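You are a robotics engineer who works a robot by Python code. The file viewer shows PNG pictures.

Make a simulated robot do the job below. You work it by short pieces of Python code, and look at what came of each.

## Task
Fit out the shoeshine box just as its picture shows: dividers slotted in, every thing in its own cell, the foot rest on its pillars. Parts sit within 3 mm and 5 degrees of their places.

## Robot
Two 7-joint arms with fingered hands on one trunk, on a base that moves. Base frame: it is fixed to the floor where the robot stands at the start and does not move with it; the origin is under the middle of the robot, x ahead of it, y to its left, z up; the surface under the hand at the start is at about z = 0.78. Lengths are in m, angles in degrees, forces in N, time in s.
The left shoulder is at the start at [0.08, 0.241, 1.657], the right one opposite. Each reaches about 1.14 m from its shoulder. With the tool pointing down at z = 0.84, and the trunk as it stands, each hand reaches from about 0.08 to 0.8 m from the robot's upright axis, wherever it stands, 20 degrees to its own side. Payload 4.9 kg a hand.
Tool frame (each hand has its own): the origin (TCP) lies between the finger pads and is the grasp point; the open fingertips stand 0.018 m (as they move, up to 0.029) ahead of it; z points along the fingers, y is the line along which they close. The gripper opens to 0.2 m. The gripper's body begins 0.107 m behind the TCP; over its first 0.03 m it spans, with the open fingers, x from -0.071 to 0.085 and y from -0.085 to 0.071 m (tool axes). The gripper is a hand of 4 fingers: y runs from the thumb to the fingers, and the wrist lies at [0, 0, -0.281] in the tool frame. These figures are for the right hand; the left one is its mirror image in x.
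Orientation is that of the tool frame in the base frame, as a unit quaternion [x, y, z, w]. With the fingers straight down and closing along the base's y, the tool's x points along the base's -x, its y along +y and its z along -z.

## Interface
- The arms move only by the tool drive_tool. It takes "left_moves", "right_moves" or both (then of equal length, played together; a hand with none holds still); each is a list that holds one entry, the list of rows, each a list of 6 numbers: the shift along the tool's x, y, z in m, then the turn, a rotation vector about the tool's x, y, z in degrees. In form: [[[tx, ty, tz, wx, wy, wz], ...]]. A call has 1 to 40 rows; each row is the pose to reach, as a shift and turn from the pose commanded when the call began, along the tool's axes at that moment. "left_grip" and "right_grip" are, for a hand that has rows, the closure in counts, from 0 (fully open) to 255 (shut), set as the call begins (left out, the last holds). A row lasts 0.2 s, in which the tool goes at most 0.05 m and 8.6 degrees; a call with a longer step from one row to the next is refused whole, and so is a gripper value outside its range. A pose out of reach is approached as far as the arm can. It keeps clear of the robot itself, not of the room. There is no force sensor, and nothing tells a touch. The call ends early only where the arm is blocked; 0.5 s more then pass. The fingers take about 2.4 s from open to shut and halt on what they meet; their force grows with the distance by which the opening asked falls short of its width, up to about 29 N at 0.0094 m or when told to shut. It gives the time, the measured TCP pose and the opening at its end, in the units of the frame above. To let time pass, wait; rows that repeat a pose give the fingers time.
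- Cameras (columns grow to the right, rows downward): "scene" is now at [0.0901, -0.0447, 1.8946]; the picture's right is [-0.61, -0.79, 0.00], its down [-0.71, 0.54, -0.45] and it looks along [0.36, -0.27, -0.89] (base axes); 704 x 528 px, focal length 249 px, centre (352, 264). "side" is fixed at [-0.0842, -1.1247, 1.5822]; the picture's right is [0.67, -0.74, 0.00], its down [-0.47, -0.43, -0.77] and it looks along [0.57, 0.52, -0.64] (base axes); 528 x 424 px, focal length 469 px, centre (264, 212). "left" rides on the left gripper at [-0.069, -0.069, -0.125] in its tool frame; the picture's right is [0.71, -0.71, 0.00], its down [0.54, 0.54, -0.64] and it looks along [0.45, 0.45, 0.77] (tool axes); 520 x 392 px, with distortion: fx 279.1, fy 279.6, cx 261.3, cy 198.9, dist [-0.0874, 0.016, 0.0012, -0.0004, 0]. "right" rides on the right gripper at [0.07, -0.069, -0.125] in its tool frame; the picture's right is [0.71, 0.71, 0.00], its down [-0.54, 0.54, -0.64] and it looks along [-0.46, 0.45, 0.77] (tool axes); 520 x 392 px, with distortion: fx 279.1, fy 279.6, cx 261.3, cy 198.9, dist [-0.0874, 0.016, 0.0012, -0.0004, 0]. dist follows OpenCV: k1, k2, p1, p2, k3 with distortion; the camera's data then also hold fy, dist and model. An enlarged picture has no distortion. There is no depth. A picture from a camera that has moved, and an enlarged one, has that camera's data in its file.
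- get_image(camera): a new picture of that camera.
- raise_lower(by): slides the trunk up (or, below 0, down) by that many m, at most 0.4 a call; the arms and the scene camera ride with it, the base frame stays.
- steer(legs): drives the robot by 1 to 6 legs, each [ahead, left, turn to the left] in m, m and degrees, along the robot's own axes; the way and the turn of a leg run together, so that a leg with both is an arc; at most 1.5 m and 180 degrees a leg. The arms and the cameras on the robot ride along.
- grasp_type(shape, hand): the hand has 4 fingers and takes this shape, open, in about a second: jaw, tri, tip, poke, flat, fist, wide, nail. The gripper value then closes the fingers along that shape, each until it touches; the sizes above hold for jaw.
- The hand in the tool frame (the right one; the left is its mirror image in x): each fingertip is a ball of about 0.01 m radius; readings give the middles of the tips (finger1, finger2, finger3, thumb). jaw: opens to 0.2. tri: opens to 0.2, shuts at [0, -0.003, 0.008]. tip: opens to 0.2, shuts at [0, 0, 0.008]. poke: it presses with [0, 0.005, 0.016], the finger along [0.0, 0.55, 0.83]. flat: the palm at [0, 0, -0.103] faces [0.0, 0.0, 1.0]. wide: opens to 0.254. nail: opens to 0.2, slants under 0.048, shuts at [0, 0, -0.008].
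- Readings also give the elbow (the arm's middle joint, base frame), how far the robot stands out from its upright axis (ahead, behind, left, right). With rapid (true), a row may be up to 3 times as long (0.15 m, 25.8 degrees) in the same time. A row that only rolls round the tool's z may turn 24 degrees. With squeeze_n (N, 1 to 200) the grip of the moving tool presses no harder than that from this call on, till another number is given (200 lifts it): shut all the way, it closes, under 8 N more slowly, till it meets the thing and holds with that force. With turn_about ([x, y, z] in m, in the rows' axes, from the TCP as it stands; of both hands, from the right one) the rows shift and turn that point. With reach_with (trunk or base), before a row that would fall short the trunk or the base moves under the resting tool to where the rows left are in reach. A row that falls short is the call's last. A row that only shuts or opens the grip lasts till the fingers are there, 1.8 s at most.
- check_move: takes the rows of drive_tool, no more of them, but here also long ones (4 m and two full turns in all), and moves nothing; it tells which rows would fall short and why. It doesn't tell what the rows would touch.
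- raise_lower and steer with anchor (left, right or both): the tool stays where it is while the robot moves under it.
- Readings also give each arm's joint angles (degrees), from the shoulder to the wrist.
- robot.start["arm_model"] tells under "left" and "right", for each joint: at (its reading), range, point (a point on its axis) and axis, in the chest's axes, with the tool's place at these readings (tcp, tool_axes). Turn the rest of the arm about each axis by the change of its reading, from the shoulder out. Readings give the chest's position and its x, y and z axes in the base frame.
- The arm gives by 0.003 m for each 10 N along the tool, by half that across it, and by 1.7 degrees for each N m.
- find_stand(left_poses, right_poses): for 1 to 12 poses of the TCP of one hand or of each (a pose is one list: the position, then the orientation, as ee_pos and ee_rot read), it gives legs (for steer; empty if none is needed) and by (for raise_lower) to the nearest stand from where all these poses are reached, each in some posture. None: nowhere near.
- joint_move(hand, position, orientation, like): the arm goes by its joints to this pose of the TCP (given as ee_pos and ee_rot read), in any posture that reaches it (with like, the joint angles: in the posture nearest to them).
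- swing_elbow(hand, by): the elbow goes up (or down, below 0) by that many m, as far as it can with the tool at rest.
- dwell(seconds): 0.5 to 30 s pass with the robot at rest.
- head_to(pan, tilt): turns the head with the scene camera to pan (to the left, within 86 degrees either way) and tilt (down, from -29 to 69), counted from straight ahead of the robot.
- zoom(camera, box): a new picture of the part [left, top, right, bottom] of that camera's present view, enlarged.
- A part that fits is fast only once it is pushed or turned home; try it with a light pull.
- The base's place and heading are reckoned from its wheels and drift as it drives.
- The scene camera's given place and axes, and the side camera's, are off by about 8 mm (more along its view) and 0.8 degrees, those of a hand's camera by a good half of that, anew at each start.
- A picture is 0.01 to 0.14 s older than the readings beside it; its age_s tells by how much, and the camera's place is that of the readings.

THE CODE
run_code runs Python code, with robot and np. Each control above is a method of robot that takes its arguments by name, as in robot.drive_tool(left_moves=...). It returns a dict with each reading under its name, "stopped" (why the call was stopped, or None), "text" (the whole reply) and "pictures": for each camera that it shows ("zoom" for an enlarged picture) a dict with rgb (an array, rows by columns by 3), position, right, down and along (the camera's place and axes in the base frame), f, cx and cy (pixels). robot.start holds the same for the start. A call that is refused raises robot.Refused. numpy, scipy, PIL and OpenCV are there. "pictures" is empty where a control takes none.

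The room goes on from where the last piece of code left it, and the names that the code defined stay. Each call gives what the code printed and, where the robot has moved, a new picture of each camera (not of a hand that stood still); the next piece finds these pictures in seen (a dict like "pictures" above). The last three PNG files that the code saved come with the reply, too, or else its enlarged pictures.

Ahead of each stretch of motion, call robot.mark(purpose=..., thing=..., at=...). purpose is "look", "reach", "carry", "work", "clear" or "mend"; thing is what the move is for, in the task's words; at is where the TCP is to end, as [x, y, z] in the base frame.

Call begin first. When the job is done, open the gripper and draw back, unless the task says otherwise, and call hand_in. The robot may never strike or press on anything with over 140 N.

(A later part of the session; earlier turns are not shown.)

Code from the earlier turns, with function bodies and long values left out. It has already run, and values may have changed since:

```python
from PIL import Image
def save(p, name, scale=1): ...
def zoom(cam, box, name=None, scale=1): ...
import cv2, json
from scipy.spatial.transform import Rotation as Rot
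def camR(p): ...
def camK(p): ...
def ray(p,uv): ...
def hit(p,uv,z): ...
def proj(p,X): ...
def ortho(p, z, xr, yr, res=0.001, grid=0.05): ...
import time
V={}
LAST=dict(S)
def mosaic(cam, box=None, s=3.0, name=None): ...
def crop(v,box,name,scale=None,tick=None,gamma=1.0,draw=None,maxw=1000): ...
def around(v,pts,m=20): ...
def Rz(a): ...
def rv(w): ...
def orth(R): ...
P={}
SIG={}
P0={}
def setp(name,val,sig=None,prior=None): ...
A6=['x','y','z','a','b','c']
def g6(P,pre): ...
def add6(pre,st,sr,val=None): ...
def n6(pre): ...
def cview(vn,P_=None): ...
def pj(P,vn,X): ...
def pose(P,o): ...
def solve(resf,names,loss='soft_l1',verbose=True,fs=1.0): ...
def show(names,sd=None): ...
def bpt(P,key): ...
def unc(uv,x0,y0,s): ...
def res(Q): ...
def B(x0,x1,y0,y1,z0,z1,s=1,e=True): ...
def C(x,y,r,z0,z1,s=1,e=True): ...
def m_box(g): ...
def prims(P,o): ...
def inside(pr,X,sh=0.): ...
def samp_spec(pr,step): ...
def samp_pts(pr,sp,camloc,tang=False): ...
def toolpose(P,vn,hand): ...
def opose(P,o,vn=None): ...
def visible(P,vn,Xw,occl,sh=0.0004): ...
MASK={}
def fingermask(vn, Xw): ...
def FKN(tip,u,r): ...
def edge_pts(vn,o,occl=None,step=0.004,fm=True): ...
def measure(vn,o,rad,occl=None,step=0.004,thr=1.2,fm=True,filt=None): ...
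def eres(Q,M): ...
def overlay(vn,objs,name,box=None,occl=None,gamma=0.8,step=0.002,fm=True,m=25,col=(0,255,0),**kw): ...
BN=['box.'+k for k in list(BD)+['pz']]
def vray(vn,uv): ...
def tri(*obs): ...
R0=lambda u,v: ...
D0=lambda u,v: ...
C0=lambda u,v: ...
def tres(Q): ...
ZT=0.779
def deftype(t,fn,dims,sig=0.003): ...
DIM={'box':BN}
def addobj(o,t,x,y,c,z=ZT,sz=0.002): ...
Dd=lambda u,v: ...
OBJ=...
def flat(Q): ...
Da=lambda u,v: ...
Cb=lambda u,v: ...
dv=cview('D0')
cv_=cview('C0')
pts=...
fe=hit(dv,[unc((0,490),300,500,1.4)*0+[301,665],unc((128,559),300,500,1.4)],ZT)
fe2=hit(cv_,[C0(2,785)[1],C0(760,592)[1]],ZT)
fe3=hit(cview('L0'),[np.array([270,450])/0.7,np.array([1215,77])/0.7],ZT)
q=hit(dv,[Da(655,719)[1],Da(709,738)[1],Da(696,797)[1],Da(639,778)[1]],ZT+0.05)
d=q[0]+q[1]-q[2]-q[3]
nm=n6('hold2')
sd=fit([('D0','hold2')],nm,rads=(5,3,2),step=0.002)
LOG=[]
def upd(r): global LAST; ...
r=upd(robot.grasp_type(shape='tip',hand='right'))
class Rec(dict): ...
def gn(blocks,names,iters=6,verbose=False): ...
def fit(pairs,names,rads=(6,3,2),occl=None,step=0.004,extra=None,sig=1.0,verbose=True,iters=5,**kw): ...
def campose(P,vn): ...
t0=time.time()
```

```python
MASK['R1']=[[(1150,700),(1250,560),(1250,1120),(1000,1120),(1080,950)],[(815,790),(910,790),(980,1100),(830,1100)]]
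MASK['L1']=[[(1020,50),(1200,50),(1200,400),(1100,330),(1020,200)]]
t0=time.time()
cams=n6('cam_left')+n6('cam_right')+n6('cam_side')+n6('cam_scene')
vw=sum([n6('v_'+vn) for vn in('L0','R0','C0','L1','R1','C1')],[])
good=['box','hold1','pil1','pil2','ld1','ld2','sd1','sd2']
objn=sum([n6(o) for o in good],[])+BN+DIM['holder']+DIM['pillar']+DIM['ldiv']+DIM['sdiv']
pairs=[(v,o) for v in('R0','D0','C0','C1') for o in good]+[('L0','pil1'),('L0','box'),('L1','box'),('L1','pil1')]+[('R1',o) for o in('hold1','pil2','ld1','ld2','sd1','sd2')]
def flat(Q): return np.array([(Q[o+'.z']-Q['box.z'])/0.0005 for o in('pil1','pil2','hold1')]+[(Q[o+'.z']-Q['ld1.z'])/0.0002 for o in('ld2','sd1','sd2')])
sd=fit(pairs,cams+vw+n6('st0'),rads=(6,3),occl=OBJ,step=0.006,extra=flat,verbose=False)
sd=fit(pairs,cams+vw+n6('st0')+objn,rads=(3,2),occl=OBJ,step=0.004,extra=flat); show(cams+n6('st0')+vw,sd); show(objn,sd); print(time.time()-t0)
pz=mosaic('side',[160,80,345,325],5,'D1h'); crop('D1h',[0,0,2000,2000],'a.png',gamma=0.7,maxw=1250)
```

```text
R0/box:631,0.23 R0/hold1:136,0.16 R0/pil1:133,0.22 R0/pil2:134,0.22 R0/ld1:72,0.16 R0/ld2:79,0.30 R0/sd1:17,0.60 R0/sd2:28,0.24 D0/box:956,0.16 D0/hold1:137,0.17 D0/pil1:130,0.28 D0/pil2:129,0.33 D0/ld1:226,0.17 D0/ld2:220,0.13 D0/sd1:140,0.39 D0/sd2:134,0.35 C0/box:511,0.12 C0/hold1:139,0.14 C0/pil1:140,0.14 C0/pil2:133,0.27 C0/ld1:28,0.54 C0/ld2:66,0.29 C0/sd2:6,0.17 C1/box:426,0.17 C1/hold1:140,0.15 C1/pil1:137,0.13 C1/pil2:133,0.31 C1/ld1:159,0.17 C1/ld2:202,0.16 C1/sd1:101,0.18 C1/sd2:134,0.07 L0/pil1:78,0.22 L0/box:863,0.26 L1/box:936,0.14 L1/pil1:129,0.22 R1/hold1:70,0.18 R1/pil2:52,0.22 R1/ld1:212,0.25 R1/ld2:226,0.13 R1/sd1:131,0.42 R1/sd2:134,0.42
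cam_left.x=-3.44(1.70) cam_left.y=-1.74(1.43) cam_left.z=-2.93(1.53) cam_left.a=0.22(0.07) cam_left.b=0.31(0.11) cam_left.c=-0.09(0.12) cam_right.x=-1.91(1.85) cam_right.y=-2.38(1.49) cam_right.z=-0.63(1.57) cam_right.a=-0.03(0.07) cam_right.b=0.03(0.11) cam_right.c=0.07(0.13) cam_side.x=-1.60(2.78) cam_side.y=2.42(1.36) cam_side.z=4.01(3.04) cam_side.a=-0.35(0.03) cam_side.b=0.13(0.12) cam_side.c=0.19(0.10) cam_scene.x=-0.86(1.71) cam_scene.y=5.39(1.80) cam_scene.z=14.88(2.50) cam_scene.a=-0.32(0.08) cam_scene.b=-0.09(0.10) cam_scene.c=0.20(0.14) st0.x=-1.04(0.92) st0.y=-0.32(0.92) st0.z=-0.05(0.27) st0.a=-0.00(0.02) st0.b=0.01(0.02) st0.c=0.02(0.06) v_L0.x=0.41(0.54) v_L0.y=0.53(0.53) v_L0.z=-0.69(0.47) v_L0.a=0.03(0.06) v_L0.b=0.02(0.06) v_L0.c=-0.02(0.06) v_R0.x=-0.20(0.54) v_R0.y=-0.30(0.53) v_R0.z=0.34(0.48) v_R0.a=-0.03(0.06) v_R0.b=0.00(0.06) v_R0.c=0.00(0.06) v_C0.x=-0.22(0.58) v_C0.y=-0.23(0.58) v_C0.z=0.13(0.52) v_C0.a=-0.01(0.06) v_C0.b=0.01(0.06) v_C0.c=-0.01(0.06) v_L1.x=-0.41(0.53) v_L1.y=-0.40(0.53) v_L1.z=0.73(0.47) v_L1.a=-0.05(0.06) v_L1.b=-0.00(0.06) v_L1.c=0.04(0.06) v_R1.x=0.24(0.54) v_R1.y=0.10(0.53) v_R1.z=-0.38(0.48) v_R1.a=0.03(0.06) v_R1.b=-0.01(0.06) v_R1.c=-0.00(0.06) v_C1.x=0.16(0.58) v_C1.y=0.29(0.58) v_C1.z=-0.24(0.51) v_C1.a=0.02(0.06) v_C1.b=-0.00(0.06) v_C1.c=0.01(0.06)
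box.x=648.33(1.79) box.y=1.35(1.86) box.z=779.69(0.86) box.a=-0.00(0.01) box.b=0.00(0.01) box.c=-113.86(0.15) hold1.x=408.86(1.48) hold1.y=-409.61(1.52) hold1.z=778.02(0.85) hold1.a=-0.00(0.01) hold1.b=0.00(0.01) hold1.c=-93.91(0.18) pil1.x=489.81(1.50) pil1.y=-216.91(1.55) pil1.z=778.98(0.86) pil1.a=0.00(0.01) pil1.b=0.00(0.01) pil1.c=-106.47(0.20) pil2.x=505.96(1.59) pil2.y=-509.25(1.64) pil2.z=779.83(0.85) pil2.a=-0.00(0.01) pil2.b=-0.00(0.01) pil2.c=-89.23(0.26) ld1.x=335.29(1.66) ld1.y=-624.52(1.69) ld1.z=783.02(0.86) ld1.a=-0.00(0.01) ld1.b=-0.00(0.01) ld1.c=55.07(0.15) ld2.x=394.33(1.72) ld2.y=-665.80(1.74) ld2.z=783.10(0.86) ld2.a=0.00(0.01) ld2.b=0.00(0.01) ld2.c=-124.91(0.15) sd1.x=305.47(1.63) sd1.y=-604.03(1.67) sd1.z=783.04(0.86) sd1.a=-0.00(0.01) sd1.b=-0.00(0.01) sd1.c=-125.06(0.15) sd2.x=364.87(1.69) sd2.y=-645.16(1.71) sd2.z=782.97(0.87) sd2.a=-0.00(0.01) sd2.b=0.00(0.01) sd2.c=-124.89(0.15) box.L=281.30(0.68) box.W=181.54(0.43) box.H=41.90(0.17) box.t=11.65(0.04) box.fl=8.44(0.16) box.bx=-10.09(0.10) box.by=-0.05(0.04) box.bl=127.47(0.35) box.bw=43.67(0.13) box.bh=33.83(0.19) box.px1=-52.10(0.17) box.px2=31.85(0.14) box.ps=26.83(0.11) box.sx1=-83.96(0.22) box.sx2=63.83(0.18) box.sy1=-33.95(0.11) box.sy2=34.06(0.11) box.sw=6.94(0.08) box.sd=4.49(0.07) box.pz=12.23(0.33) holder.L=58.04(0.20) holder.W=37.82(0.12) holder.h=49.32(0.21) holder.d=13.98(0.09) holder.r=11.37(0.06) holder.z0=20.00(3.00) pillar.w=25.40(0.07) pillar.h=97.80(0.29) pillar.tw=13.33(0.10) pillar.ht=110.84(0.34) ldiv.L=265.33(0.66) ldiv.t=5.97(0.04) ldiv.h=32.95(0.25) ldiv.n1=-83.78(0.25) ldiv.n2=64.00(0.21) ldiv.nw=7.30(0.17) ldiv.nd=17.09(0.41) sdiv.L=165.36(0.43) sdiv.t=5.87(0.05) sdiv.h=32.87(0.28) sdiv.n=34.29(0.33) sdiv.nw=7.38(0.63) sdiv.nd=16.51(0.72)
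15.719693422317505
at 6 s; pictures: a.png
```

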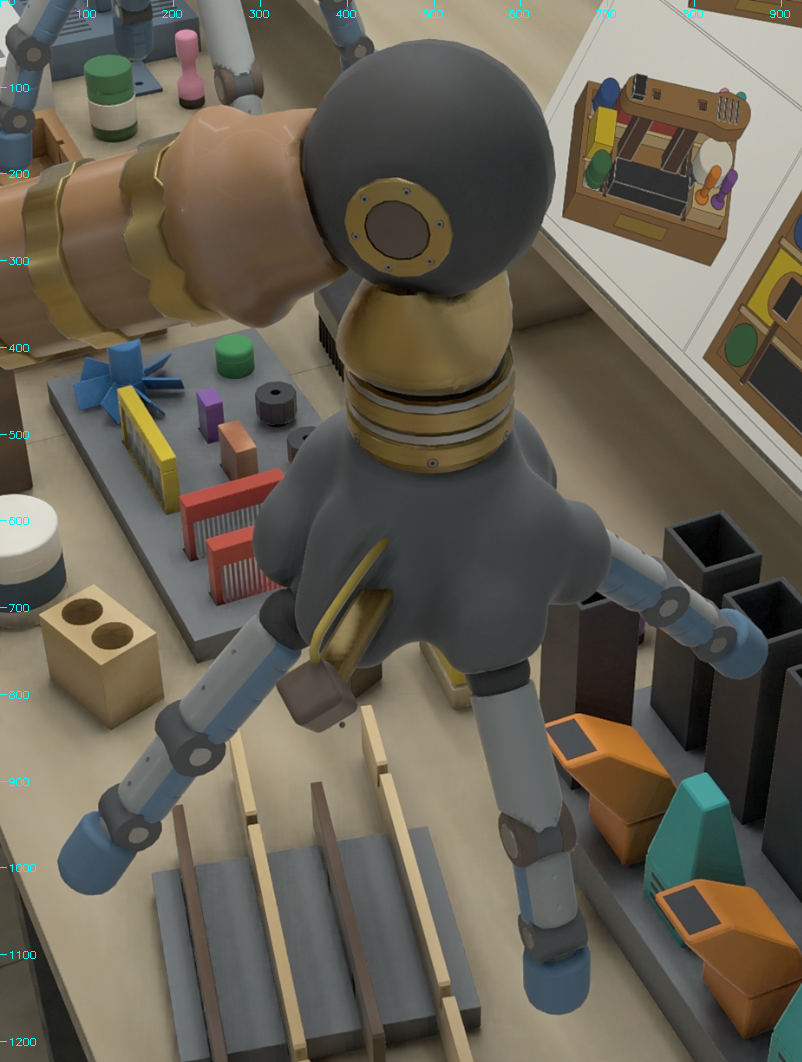

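```python
RD=np.diag([-1.,1,-1])
def Rof(q): return rv([q[4],q[5],0])@Rz(q[3])@RD     # q = x,y,z,psi,tiltx,tilty
CMD={h:np.r_[LAST[h+'_ee_pos'],-23.0,0,0] for h in('left','right')}
CMD['left'][:3]=[0.640,-0.2566,1.004]; CMD['right'][:3]=[0.3477,-0.7215,0.9736]
def q6(q): q=np.array(q,float); return np.r_[q,np.zeros(6-len(q))]
def mkpath(q0,wps,win=0.6,delay=0.):
    """wps: list of (q, speed m/s) ; returns poses every 0.2 s"""
    ts=[0.]; qs=[np.array(q0,float)]
    if delay>0: ts.append(delay); qs.append(qs[0])
    for w in wps:
        q,v=q6(w[0]),w[1]; d=q-qs[-1]
        ang=np.linalg.norm([d[3],d[4],d[5]])
        ts.append(ts[-1]+max(np.linalg.norm(d[:3])/v,ang/(w[2] if len(w)>2 else 41.),0.02)); qs.append(q)
    ts=np.array(ts); qs=np.array(qs); T=ts[-1]+win; n=max(1,int(np.ceil(T/0.2-1e-6))); out=[]
    for t in np.arange(1,n+1)*T/n:
        tt=t-np.linspace(0,win,31); out.append([np.interp(tt,ts,qs[:,i]).mean() for i in range(6)])
    out[-1]=qs[-1]
    return np.array(out)
def torows(q0,path):
    R0_=Rof(q0); return [[*map(float,(q[:3]-q0[:3])@R0_),*map(float,Rot.from_matrix(R0_.T@Rof(q)).as_rotvec(degrees=True))] for q in path]
def cnt(w): return int(round(np.clip(255*(1-w/0.2),0,255)))
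def state(h):
    p=np.array(LAST[h+'_ee_pos']); R=Rot.from_quat(LAST[h+'_ee_rot']).as_matrix(); e=Rot.from_matrix(R@Rof(CMD[h]).T).as_rotvec(degrees=True)
    print(h,'t',LAST['t'],'cmd',CMD[h],'err mm',((p-CMD[h][:3])*1000).round(1),'deg',e.round(2),'w',LAST[h+'_width'],'j',LAST[h+'_joint angles'])
def go(left=None,right=None,lw=None,rw=None,win=0.6,ldelay=0,rdelay=0,hold=0,check=False,**kw):
    paths={}
    for h,w,dl in(('left',left,ldelay),('right',right,rdelay)):
        if w is not None: paths[h]=mkpath(CMD[h],w,win,dl) if len(w) else CMD[h][None].copy()
    n=max(len(p) for p in paths.values())+hold
    for h in paths: paths[h]=np.r_[paths[h],np.repeat(paths[h][-1:],n-len(paths[h]),0)]
    if check:
        print(n,'rows',robot.check_move(**{h+'_moves':[torows(CMD[h],p[:40])] for h,p in paths.items()})['text']); return paths
    k=int(np.ceil(n/40)); cuts=np.linspace(0,n,k+1).round().astype(int)
    for a,b in zip(cuts[:-1],cuts[1:]):
        args={h+'_moves':[torows(CMD[h],p[a:b])] for h,p in paths.items()}
        if lw is not None: args['left_grip']=cnt(lw)
        if rw is not None: args['right_grip']=cnt(rw)
        r=upd(robot.drive_tool(**args,**kw))
        for h,p in paths.items(): CMD[h]=p[b-1].copy()
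        if r.get('stopped'): print(r['text']); break
    for h in paths: state(h)
    return r
def bx(X,Y,Z=0):
    o,R=pose(P,'box'); return o+R@np.array([X,Y,Z])
pl=bx(-0.29,-0.06); g=g6(P,'ld2')
Lw=[([pl[0]-0.04,pl[1]-0.2,1.0,-140],0.22),([pl[0],pl[1],0.97,-203.9],0.22)]
Rw=[([0.375,-0.68,0.965,-100],0.2),([g[0],g[1],0.93,g[5]],0.1),([g[0],g[1],0.85,g[5]],0.1)]
_=go(left=Lw,right=Rw,check=True)
```

```text
26 rows every row is in reach
left fingertips at the last pose, as now bent (base frame): [[0.608, 0.337, 0.964], [0.665, 0.192, 0.964], [0.81, 0.248, 0.964], [0.753, 0.393, 0.964]]
right fingertips at the last pose, as now bent (base frame): [[0.477, -0.545, 0.863], [0.483, -0.726, 0.843], [0.311, -0.783, 0.863], [0.304, -0.601, 0.843]]
at 6 s; pictures: scene, side
```

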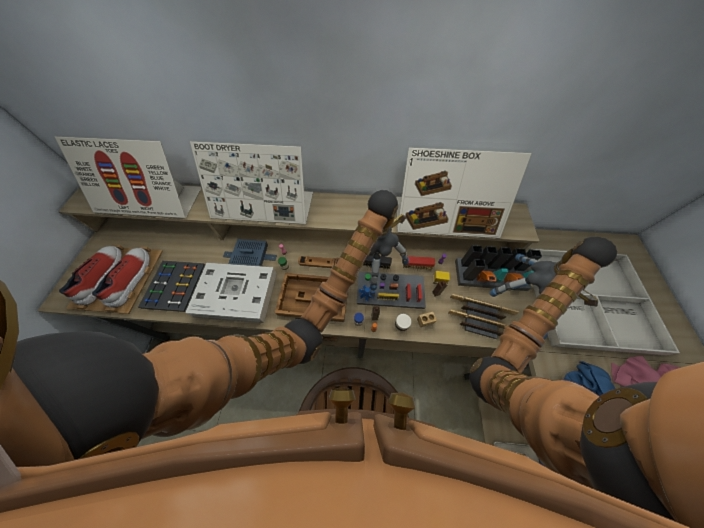

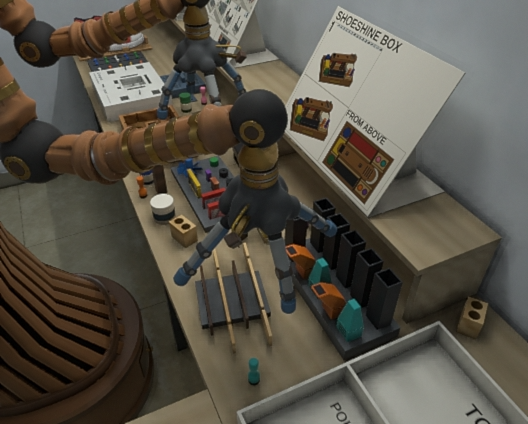

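```python
robot.mark(purpose='reach',thing='long divider',at=[float(g[0]),float(g[1]),0.818])
r=go(left=Lw,right=Rw,rw=0.016)
print(LAST['right_fingertips'], LAST['trunk travel left (down, up)'])
mosaic('left',[90,0,430,260],4,'L2'); mosaic('right',[60,0,520,392],3,'R2')
for vn in('L2','R2'):
    add6('v_'+vn,0.0006,0.08); h=V[vn]['cam']; p,R=toolpose(P,vn,h); print(vn,(V[vn]['position']-p)@R)
overlay('L2',['box'],'a.png'); overlay('R2',['ld1','ld2','sd1','sd2'],'b.png',occl=OBJ,box=[0,0,2000,2000],maxw=1300)
```

```text
left t 13.1 cmd [   0.7108    0.2908    0.97   -203.9       0.        0.    ] err mm [-3.2  2.7  2.5] deg [0.16 0.2  0.11] w 0.1999 j [-69.1, -1.8, 103.8, 114.1, 1.9, -114.6, -124.8]
right t 13.1 cmd [   0.3943   -0.6658    0.85   -124.9138    0.        0.    ] err mm [-1.4  0.9 -0.3] deg [ 0.05  0.15 -0.06] w 0.015 j [24.2, 7.2, 8.0, 89.2, -1.0, -96.4, -20.2]
[[0.1466, -0.0005, -0.014], [0.0001, 0.0167, 0.008], [-0.1467, -0.0001, -0.0127], [-0.0003, -0.0185, 0.0087]] [-0.585, 0.255]
L2 [-0.0679 -0.0663 -0.1242]
R2 [ 0.0692 -0.0682 -0.1247]
at 13 s; pictures: scene, right, left, side, a.png, b.png
```

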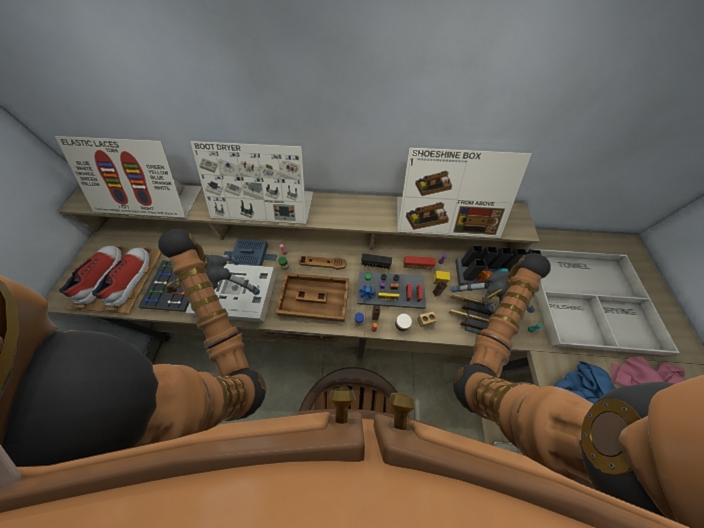

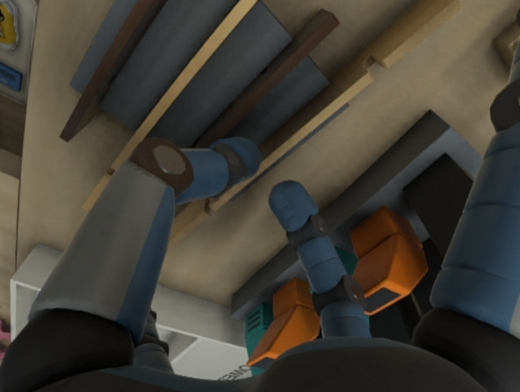

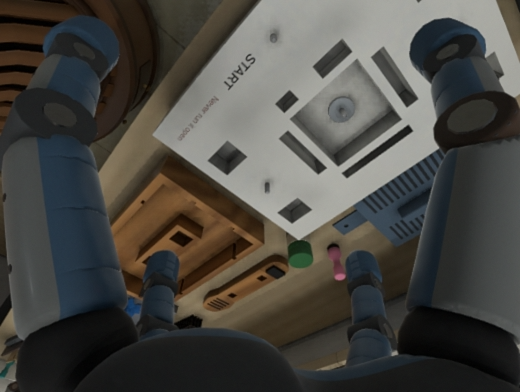

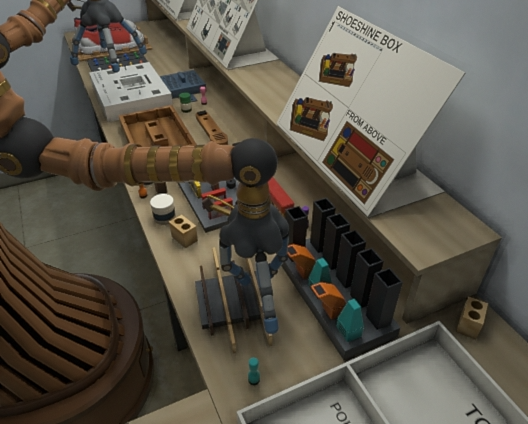

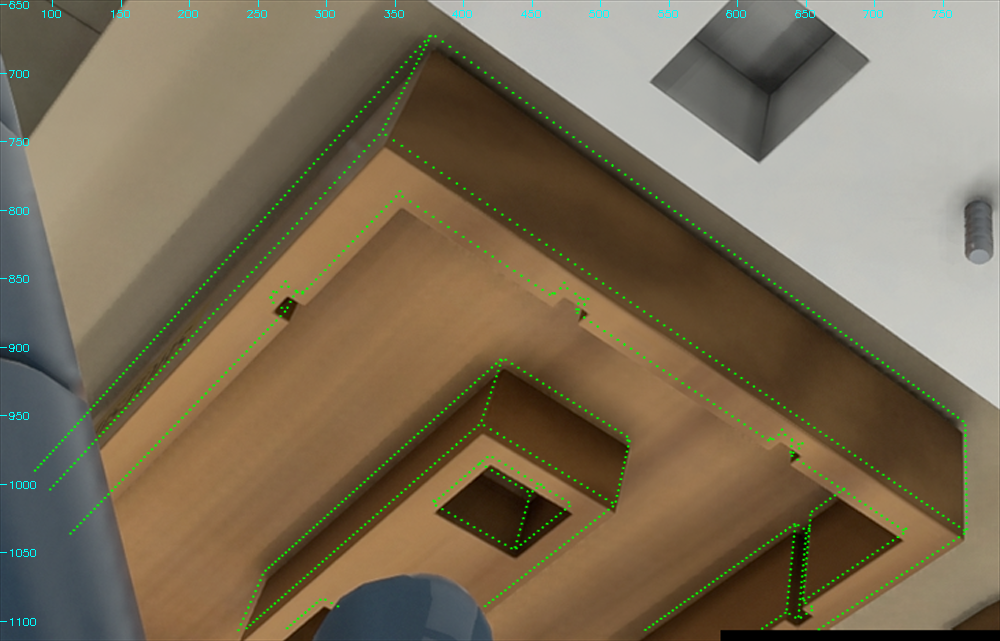

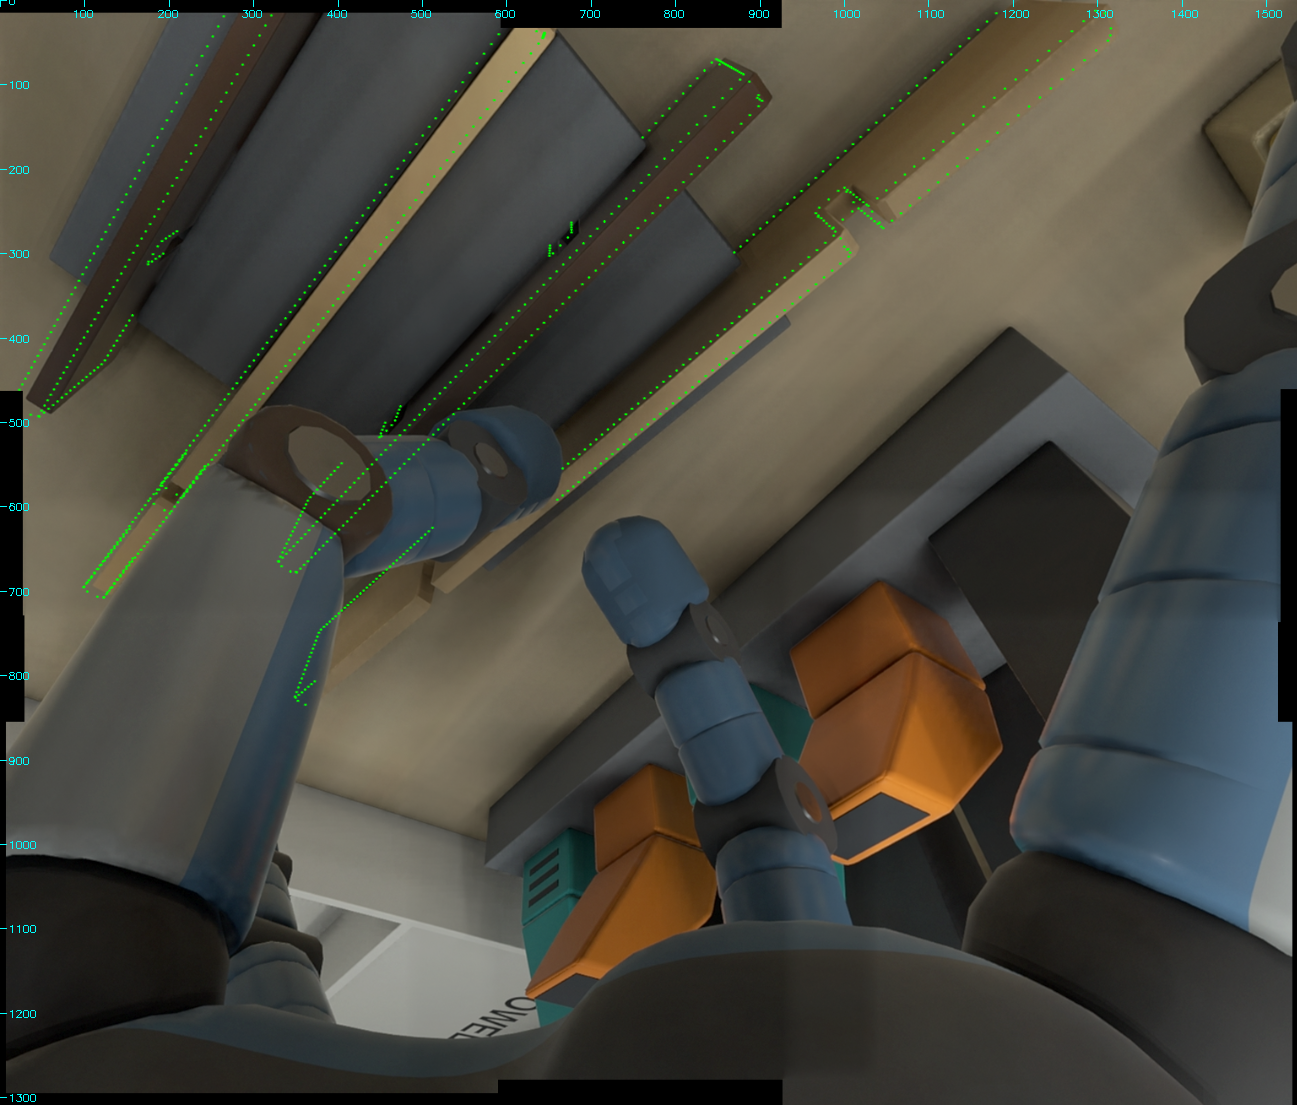

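```python
mosaic('scene',[255,235,465,340],6,'C2'); add6('v_C2',0.0006,0.08)
mosaic('side',[110,75,235,180],6,'D2')
NOM={'right':np.array([0.0695,-0.069,-0.125]),'left':np.array([-0.069,-0.069,-0.125])}
def nomR(h):
    s=1 if h=='right' else -1; a=np.radians(40); k=np.sqrt(.5)
    right=np.array([k,s*k,0]); along=np.array([-s*k*np.sin(a),k*np.sin(a),np.cos(a)]); return np.c_[right,np.cross(along,right),along]
def toolfromcam(P,vn):
    """tool pose at the time of hand-camera view vn, from the fitted camera pose"""
    h=V[vn]['cam']; o,R=campose(P,vn); d=g6(P,'cam_'+h)
    Rn=R@rv(d[3:]).T; on=o-Rn@d[:3]; Rt=Rn@nomR(h).T
    return on-Rt@NOM[h],Rt
def toolpose(P,vn,hand):
    if V[vn]['cam']==hand: return toolfromcam(P,vn)
    rd=V[vn]['rd']; return np.array(rd[hand+'_ee_pos'],float),Rot.from_quat(rd[hand+'_ee_rot']).as_matrix()
def toolray(vn,uv,ax,val=0):
    p,R=toolfromcam(P,vn); o,d=vray(vn,uv); o=(o-p)@R; d=d@R; return o+d*(val-o[ax])/d[ax]
s_=1297/1538
for lab,uv,ax,val in [('f2 J2',(712,630),0,0.011),('f2 J1',(806,802),0,0.012),('f2 tip',(637,570),0,0),('th J2',(490,460),0,0.011),('th J1',(330,462),0,0.012)]:
    print(lab,toolray('R2',np.array(uv)/s_,ax,val))
for lab,uv,ax,val in [('J2',(218,136),1,-0.011),('J1',(166,279),1,-0.012)]:
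    print(lab,toolray('L0',np.array(uv)/0.7,ax,val))
for lab,uv,ax,val in [('tip',(402,611),1,0),('tip2',(826,611),0,0),('J2',(370,650),1,-0.011),('J1',(350,748),1,-0.012)]:
    print(lab,toolray('L0',np.array(uv)/0.7,ax,val))
```

```text
f2 J2 [ 0.011   0.036  -0.0082]
f2 J1 [ 0.012   0.0569 -0.044 ]
f2 tip [0.     0.0247 0.013 ]
th J2 [ 0.011  -0.0322 -0.0115]
th J1 [ 0.012  -0.0582 -0.0429]
J2 [-0.104  -0.011  -0.0207]
J1 [-0.0914 -0.012  -0.0582]
tip [-0.046   0.     -0.0758]
tip2 [ 0.     -0.0407 -0.073 ]
J2 [-0.0525 -0.011  -0.09  ]
J1 [-0.0515 -0.012  -0.1005]
at 13 s; pictures: 145_zoom.png, 146_zoom.png, 147_zoom.png
```

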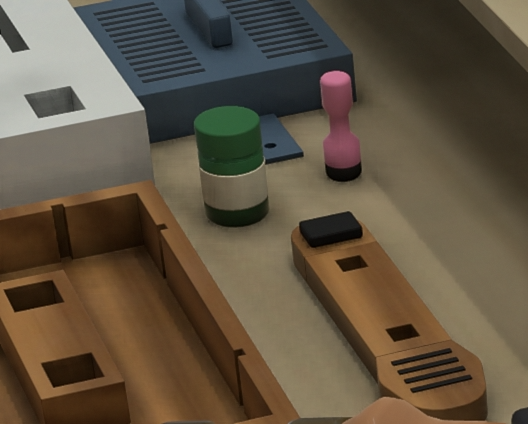

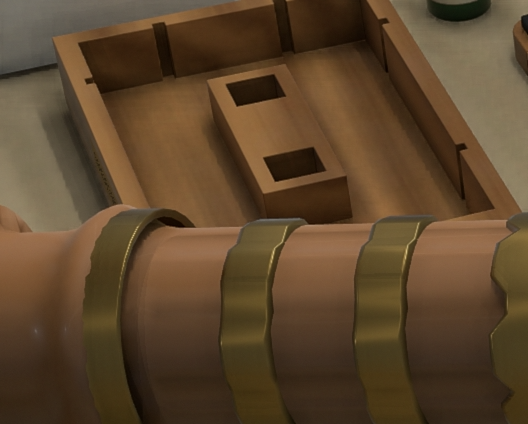

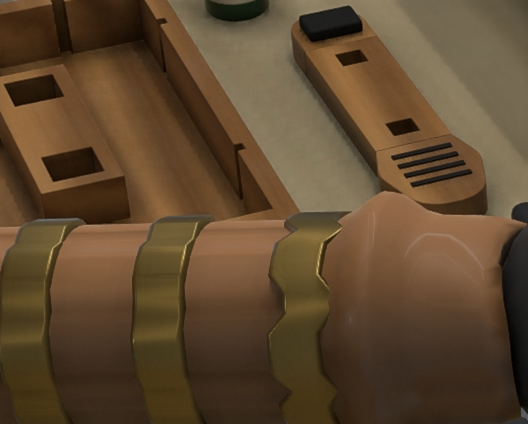

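```python
def tiny(): Image.fromarray(np.zeros((8,8,3),np.uint8)).save('z.png')
def FKN(tip,u,r):
    rr=[0.010,0.018,0.04,0.07,0.11,0.146]
    j2=[np.interp(r,rr,[0.027,0.034,0.052,0.075,0.105,0.128]),np.interp(r,rr,[-0.009,-0.010,-0.014,-0.017,-0.018,-0.031])]
    j1=[np.interp(r,rr,[0.053,0.0575,0.069,0.082,0.092,0.098]),np.interp(r,rr,[-0.042,-0.0435,-0.049,-0.054,-0.056,-0.061])]
    return [np.r_[u*j2[0],j2[1]],np.r_[u*j1[0],j1[1]]]
FR=0.0145
for o in OBJ+['hold2']: SIG[o+'.z']=0.02
MASK.pop('R1');MASK.pop('L1')
VW=['L0','R0','C0','L1','R1','C1','L2','R2','C2']
pairs+= [('L2','box'),('C2','box'),('D2','box')]+[('C2',o) for o in('hold1','pil1','pil2')]+[('R2',o) for o in('ld1','ld2','sd1','sd2')]
for vn in('L2','R2','C2'):
    for k in A6: SIG['v_%s.%s'%(vn,k)]*=5
new=[p for p in pairs if p[0] in('L2','R2','C2')]
sd=fit(new,n6('v_L2')+n6('v_R2')+n6('v_C2'),rads=(16,10,5,3),occl=OBJ)
show(n6('v_L2')+n6('v_R2')+n6('v_C2'),sd)
for vn in('L2','R2','C2'):
    for k in A6: SIG['v_%s.%s'%(vn,k)]/=5
vw=sum([n6('v_'+vn) for vn in VW],[])
sd=fit(pairs,cams+vw+n6('st0')+objn,rads=(3,2),occl=OBJ,step=0.004,extra=flat); show(cams+n6('st0')+vw,sd); show(objn,sd)
def tipview(vn,idx,m=70,scale=2.5):
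    h=V[vn]['cam']; p,R=toolfromcam(P,vn); c=p+R@np.array(V[vn]['rd'][h+'_fingertips'][idx]); o,_=campose(P,vn); d=c-o; d/=np.linalg.norm(d)
    a=np.cross(d,[0,0,1.]); a/=np.linalg.norm(a); b=np.cross(d,a); t=np.linspace(0,6.28,40)[:,None]
    uv=pj(P,vn,np.r_[c[None],c+0.01*(a*np.cos(t)+b*np.sin(t))]); u=uv[0]
    def dr(im,T):
        for q in T(uv): cv2.circle(im,(int(q[0]),int(q[1])),1,(255,255,0),-1)
    im=crop(vn,[u[0]-m,u[1]-m,u[0]+m,u[1]+m],None,scale=scale,gamma=0.6,draw=dr,tick=0); return cv2.resize(im,(int(2*m*scale),int(2*m*scale)))
Image.fromarray(np.vstack([np.hstack([tipview('R0',1),tipview('R0',2),tipview('R2',1,100,1.75)]),np.hstack([tipview('L0',1),tipview('L0',2),tipview('R2',3,100,1.75)])])).save('a.png')
```

```text
L2/box:496,0.21 C2/box:1081,0.21 C2/hold1:140,0.16 C2/pil1:137,0.13 C2/pil2:136,0.44 R2/ld1:97,0.53 R2/ld2:139,0.28 R2/sd1:77,0.58 R2/sd2:74,0.52
v_L2.x=-0.84(0.37) v_L2.y=3.65(0.26) v_L2.z=1.86(0.32) v_L2.a=0.18(0.05) v_L2.b=0.02(0.05) v_L2.c=-0.01(0.03) v_R2.x=-1.92(0.15) v_R2.y=0.29(0.20) v_R2.z=0.90(0.11) v_R2.a=-0.30(0.07) v_R2.b=0.03(0.05) v_R2.c=-0.06(0.02) v_C2.x=0.50(0.74) v_C2.y=0.50(0.66) v_C2.z=-0.28(0.36) v_C2.a=0.01(0.04) v_C2.b=0.01(0.04) v_C2.c=0.01(0.01)
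R0/box:489,0.21 R0/hold1:136,0.20 R0/pil1:133,0.25 R0/pil2:134,0.32 R0/ld1:72,0.23 R0/ld2:79,0.29 R0/sd1:24,0.19 R0/sd2:28,0.21 D0/box:955,0.17 D0/hold1:137,0.19 D0/pil1:129,0.31 D0/pil2:129,0.39 D0/ld1:226,0.18 D0/ld2:219,0.13 D0/sd1:143,0.48 D0/sd2:139,0.32 C0/box:488,0.12 C0/hold1:139,0.15 C0/pil1:141,0.13 C0/pil2:133,0.27 C0/ld1:23,0.49 C0/ld2:65,0.21 C0/sd2:7,0.16 C1/box:420,0.18 C1/hold1:140,0.12 C1/pil1:137,0.12 C1/pil2:134,0.30 C1/ld1:160,0.17 C1/ld2:202,0.14 C1/sd1:105,0.07 C1/sd2:137,0.13 L0/pil1:71,0.21 L0/box:798,0.28 L1/box:887,0.15 L1/pil1:129,0.21 R1/hold1:81,0.17 R1/pil2:51,0.28 R1/ld1:215,0.18 R1/ld2:224,0.12 R1/sd1:139,0.38 R1/sd2:140,0.46 L2/box:486,0.15 C2/box:1070,0.19 D2/box:274,0.19 C2/hold1:139,0.11 C2/pil1:137,0.12 C2/pil2:133,0.38 R2/ld1:120,0.27 R2/ld2:137,0.20 R2/sd1:75,0.25 R2/sd2:69,0.38
cam_left.x=-3.16(0.51) cam_left.y=-1.84(1.27) cam_left.z=-5.20(1.49) cam_left.a=0.23(0.05) cam_left.b=0.30(0.06) cam_left.c=-0.10(0.06) cam_right.x=-3.10(0.54) cam_right.y=-0.82(1.29) cam_right.z=-1.28(1.49) cam_right.a=-0.11(0.06) cam_right.b=0.04(0.06) cam_right.c=0.07(0.06) cam_side.x=-0.30(1.03) cam_side.y=1.51(1.56) cam_side.z=4.42(1.59) cam_side.a=-0.33(0.02) cam_side.b=0.13(0.04) cam_side.c=0.19(0.04) cam_scene.x=0.54(0.87) cam_scene.y=3.64(1.29) cam_scene.z=15.83(1.80) cam_scene.a=-0.32(0.06) cam_scene.b=-0.13(0.06) cam_scene.c=0.21(0.06) st0.x=-1.32(0.79) st0.y=-0.69(0.82) st0.z=-0.17(0.26) st0.a=-0.00(0.02) st0.b=0.01(0.02) st0.c=-0.01(0.05) v_L0.x=0.29(0.53) v_L0.y=0.45(0.52) v_L0.z=-0.91(0.42) v_L0.a=0.05(0.06) v_L0.b=0.03(0.06) v_L0.c=-0.01(0.06) v_R0.x=-0.28(0.53) v_R0.y=-0.39(0.51) v_R0.z=0.15(0.43) v_R0.a=-0.08(0.06) v_R0.b=0.03(0.06) v_R0.c=0.02(0.06) v_C0.x=-0.02(0.55) v_C0.y=-0.06(0.55) v_C0.z=0.06(0.47) v_C0.a=-0.01(0.05) v_C0.b=-0.01(0.05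) v_C0.c=0.00(0.06) v_L1.x=-0.23(0.51) v_L1.y=-0.24(0.52) v_L1.z=0.33(0.40) v_L1.a=-0.04(0.05) v_L1.b=0.00(0.06) v_L1.c=0.03(0.05) v_R1.x=0.21(0.53) v_R1.y=0.17(0.52) v_R1.z=-0.92(0.40) v_R1.a=0.02(0.06) v_R1.b=0.01(0.06) v_R1.c=-0.01(0.05) v_C1.x=-0.01(0.52) v_C1.y=0.04(0.50) v_C1.z=-0.07(0.42) v_C1.a=0.01(0.05) v_C1.b=0.01(0.05) v_C1.c=-0.00(0.05) v_L2.x=0.04(0.59) v_L2.y=0.19(0.59) v_L2.z=0.69(0.41) v_L2.a=0.03(0.06) v_L2.b=0.00(0.06) v_L2.c=-0.00(0.05) v_R2.x=-0.08(0.58) v_R2.y=-0.17(0.58) v_R2.z=0.79(0.39) v_R2.a=-0.08(0.06) v_R2.b=-0.04(0.06) v_R2.c=-0.01(0.05) v_C2.x=0.04(0.51) v_C2.y=0.01(0.51) v_C2.z=-0.11(0.42) v_C2.a=0.00(0.05) v_C2.b=0.01(0.05) v_C2.c=0.00(0.05)
box.x=649.00(0.41) box.y=-0.55(0.40) box.z=781.78(1.92) box.a=-0.01(0.01) box.b=0.00(0.01) box.c=-113.86(0.05) hold1.x=409.90(0.39) hold1.y=-410.83(0.40) hold1.z=779.80(1.92) hold1.a=-0.00(0.01) hold1.b=0.00(0.01) hold1.c=-93.86(0.10) pil1.x=490.73(0.36) pil1.y=-218.47(0.36) pil1.z=780.90(1.92) pil1.a=0.00(0.01) pil1.b=0.00(0.01) pil1.c=-106.45(0.14) pil2.x=506.86(0.41) pil2.y=-510.30(0.40) pil2.z=781.63(1.92) pil2.a=-0.00(0.01) pil2.b=0.00(0.01) pil2.c=-88.86(0.21) ld1.x=336.47(0.50) ld1.y=-625.36(0.49) ld1.z=784.50(1.92) ld1.a=0.00(0.01) ld1.b=0.00(0.01) ld1.c=55.05(0.05) ld2.x=395.37(0.50) ld2.y=-666.70(0.49) ld2.z=784.53(1.92) ld2.a=0.00(0.01) ld2.b=0.00(0.01) ld2.c=-124.91(0.05) sd1.x=307.04(0.50) sd1.y=-604.66(0.49) sd1.z=784.52(1.92) sd1.a=-0.00(0.01) sd1.b=-0.00(0.01) sd1.c=-124.91(0.05) sd2.x=366.09(0.50) sd2.y=-645.96(0.49) sd2.z=784.43(1.93) sd2.a=-0.00(0.01) sd2.b=0.00(0.01) sd2.c=-124.89(0.05) box.L=280.96(0.24) box.W=181.25(0.15) box.H=41.59(0.10) box.t=11.61(0.03) box.fl=8.19(0.11) box.bx=-10.03(0.06) box.by=-0.03(0.03) box.bl=127.33(0.16) box.bw=43.56(0.07) box.bh=33.63(0.11) box.px1=-51.95(0.10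) box.px2=31.88(0.10) box.ps=26.79(0.08) box.sx1=-83.92(0.10) box.sx2=63.76(0.09) box.sy1=-33.89(0.06) box.sy2=33.97(0.08) box.sw=6.99(0.06) box.sd=4.49(0.06) box.pz=12.11(0.22) holder.L=57.95(0.13) holder.W=37.76(0.08) holder.h=49.18(0.18) holder.d=13.97(0.07) holder.r=11.37(0.05) holder.z0=20.00(3.00) pillar.w=25.37(0.04) pillar.h=97.57(0.19) pillar.tw=13.31(0.09) pillar.ht=110.56(0.23) ldiv.L=264.81(0.28) ldiv.t=5.98(0.02) ldiv.h=33.09(0.15) ldiv.n1=-83.81(0.14) ldiv.n2=63.80(0.13) ldiv.nw=7.17(0.09) ldiv.nd=17.10(0.26) sdiv.L=164.92(0.20) sdiv.t=5.84(0.03) sdiv.h=33.09(0.21) sdiv.n=34.23(0.14) sdiv.nw=6.97(0.25) sdiv.nd=16.61(0.43)
at 13 s; pictures: a.png
```

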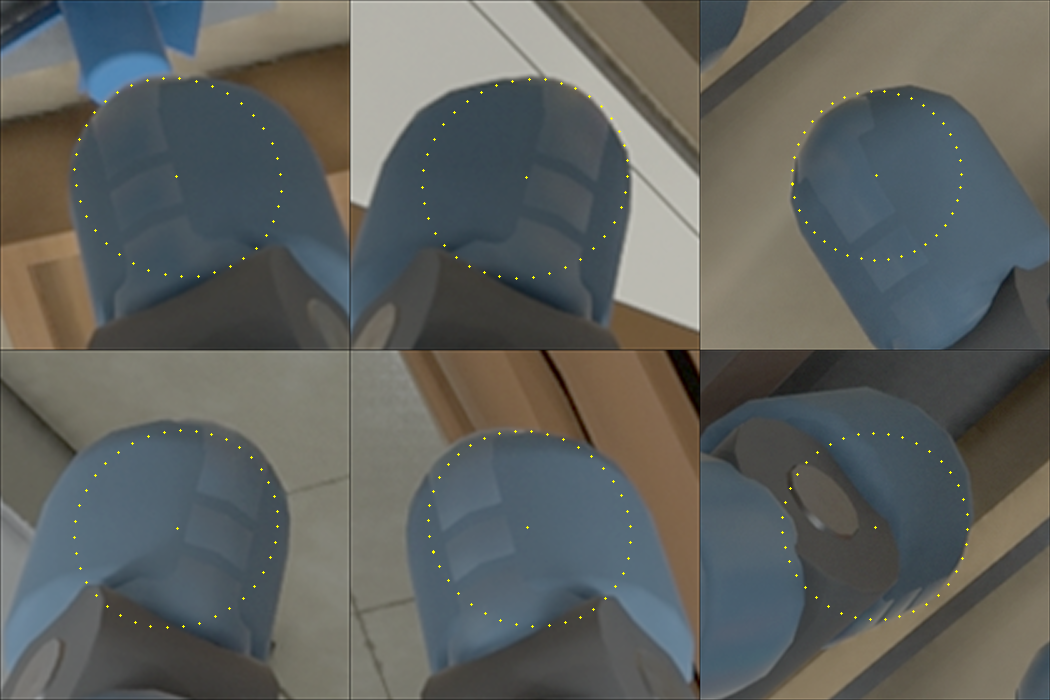

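```python
for k in 'xyz': P0['cam_right.'+k]=P['cam_right.'+k]; SIG['cam_right.'+k]=0.0005
def qof(p,R,psi0):
    M=R@RD@Rz(psi0).T; z=M[:,2]; ax=np.cross([0,0,1.],z); t=np.degrees(ax*np.arcsin(min(1,np.linalg.norm(ax)))/max(1e-9,np.linalg.norm(ax)))
    M2=rv(t).T@M; return np.r_[p,psi0+np.degrees(np.arctan2(M2[1,0],M2[0,0])),t[0],t[1]]
def toolerr(vn):
    h=V[vn]['cam']; c=V[vn].get('cmd',CMD)[h]; return qof(*toolfromcam(P,vn),c[3])-c
e=toolerr('R2'); print('tool err',e*[1000,1000,1000,1,1,1])
g=g6(P,'ld2'); top=g[2]+P['ldiv.h']
tq=np.r_[g[0],g[1],top+0.0035,g[5],0,0]; tq[:3]+=Rof(tq)@[0,0.0007,0]; tq[:4]-=e[:4]
print(tq)
r=go(right=[(np.r_[tq[:2],0.838,tq[3:]],0.05),(tq,0.04)],rw=0.010,win=0.4)
mosaic('right',[100,0,460,260],3,'R3'); V['R3']['cmd']={h:CMD[h].copy() for h in CMD}; add6('v_R3',0.0007,0.08)
sd=fit([('R3',o) for o in('ld1','ld2','sd1','sd2')],n6('v_R3'),rads=(10,5,3),occl=OBJ); show(n6('v_R3'),sd)
p,R=toolfromcam(P,'R3'); print('tool in divider frame',(p-g[:3])@Rz(g[5])*1000, toolerr('R3')*[1000,1000,1000,1,1,1],LAST['right_fingertips'])
overlay('R3',['ld1','ld2','sd1','sd2'],'a.png',occl=OBJ,box=[0,0,2000,2000])
```

```text
tool err [-1.0967  0.1351  0.0781 -0.1132  0.1045  0.1368]
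[   0.397    -0.6672    0.821  -124.8008    0.        0.    ]
right t 14.6 cmd [   0.397    -0.6672    0.821  -124.8008    0.        0.    ] err mm [-0.   1.7  1.5] deg [ 0.15  0.21 -0.17] w 0.0105 j [24.1, 7.7, 8.0, 84.7, -1.0, -92.5, -20.1]
R3/ld1:89,0.20 R3/ld2:139,0.18 R3/sd1:9,0.54 R3/sd2:61,0.45
v_R3.x=-0.14(0.12) v_R3.y=-0.77(0.12) v_R3.z=-0.77(0.08) v_R3.a=-0.07(0.05) v_R3.b=-0.11(0.04) v_R3.c=-0.03(0.02)
tool in divider frame [-0.153   0.5693 37.3961] [-1.1163  0.3353  0.8807 -0.2396  0.2233  0.1482] [[0.1466, -0.0005, -0.014], [0.0004, 0.0142, 0.008], [-0.1467, -0.0001, -0.0127], [-0.0002, -0.0147, 0.0083]]
at 15 s; pictures: scene, right, side, a.png
```

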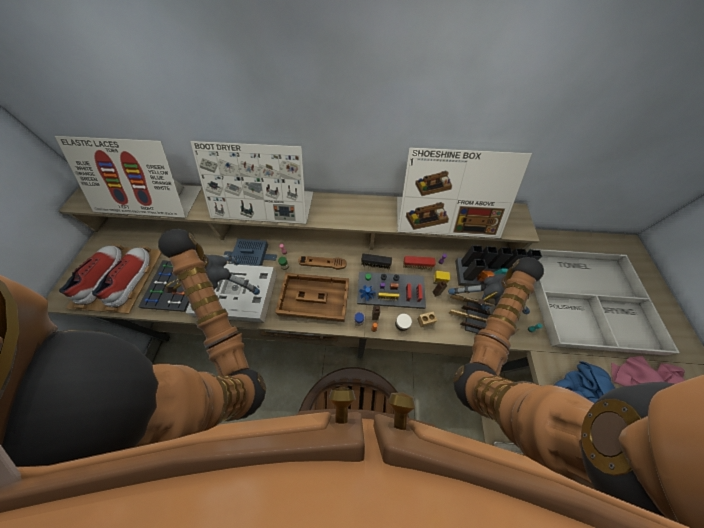

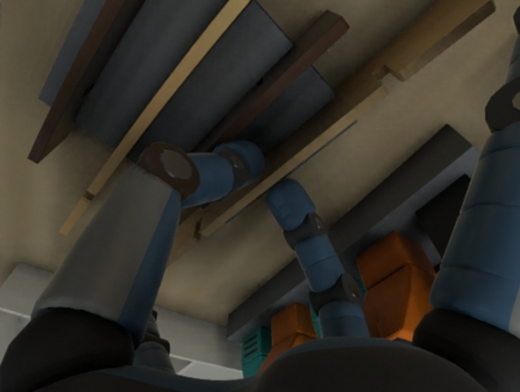

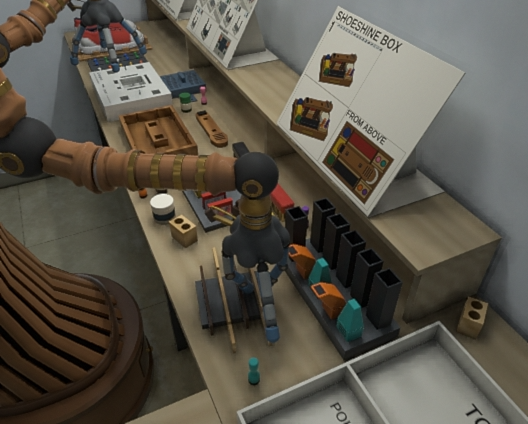

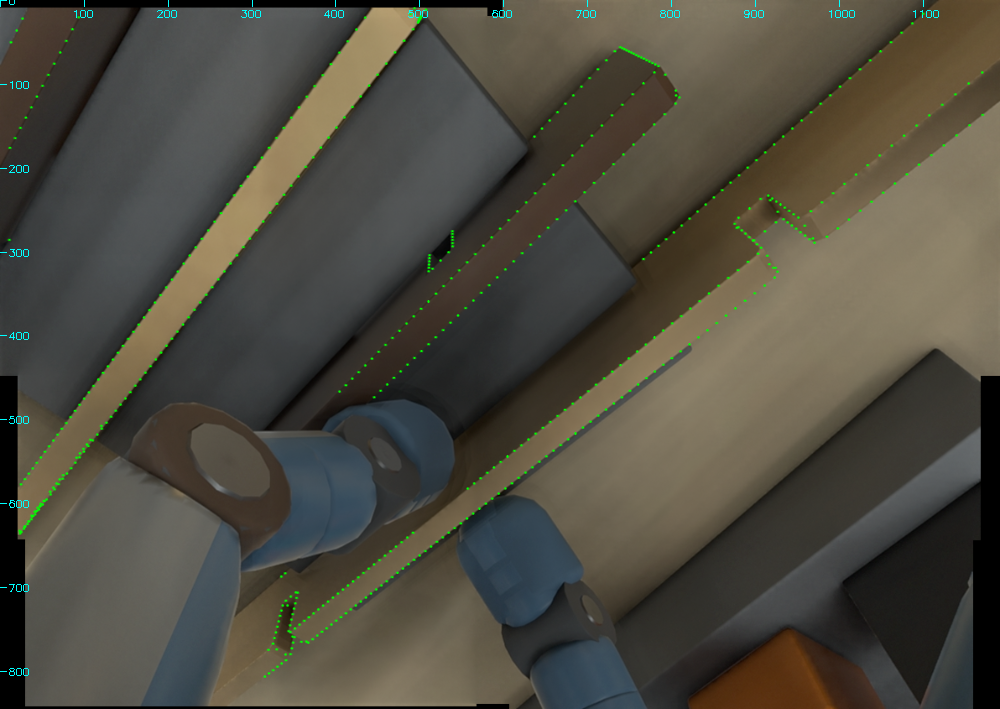

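```python
def grip(h,w,sq=None,rows=1):
    kw={h+'_moves':[[[0.]*6]*rows],h+'_grip':cnt(w)}
    if sq: kw['squeeze_n']=sq
    r=upd(robot.drive_tool(**kw)); print('grip t',r['t'],r[h+'_width'],r[h+'_fingertips']); return r
HELD={}
def hold(o,h,vn):
    p,R=toolfromcam(P,vn); po,Ro=pose(P,o); HELD[h]=(o,(po-p)@R,R.T@Ro)
def cmd_for(h,po,Ro,psi0,e=None):
    """commanded pose that puts the held thing at po,Ro"""
    o,t,Rr=HELD[h]; R=Ro@Rr.T; q=qof(po-R@t,R,psi0)
    return q-(e if e is not None else 0)
hold('ld2','right','R3')
grip('right',0,20)
ob,Rb=pose(P,'box'); H=P['box.H']
e=toolerr('R3')
tq=cmd_for('right',bx(0,P['box.sy2'],H+0.008),Rb,-114,e); print(tq)
robot.mark(purpose='carry',thing='long divider',at=[float(tq[0]),float(tq[1]),0.835])
c=CMD['right']
r=go(right=[(np.r_[c[:2],0.845,c[3:]],0.06),(np.r_[c[:2],0.955,c[3:]],0.2),(np.r_[0.62,-0.15,0.955,tq[3:]],0.22),(np.r_[tq[:2],0.91,tq[3:]],0.2),(tq,0.08)])
print(LAST['right_fingertips'])
```

```text
grip t 15.5 0.0012 [[0.1402, 0.0002, -0.0077], [-0.0002, 0.0112, 0.0082], [-0.1412, 0.0001, -0.0082], [-0.0004, -0.0091, 0.0078]]
[   0.6818   -0.0147    0.8679 -113.7436   -0.0408    0.0426]
right t 22.1 cmd [   0.6818   -0.0147    0.8679 -113.7436   -0.0408    0.0426] err mm [-2.7  3.   0.6] deg [ 0.2   0.34 -0.08] w 0.0011 j [-29.5, 24.7, -23.9, 69.3, 9.9, -92.1, 52.6]
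[[0.1334, 0.0005, -0.0026], [-0.0003, 0.0097, 0.008], [-0.137, -0.0001, -0.0051], [0.0005, -0.0092, 0.0068]]
at 22 s; pictures: scene, right, side
```

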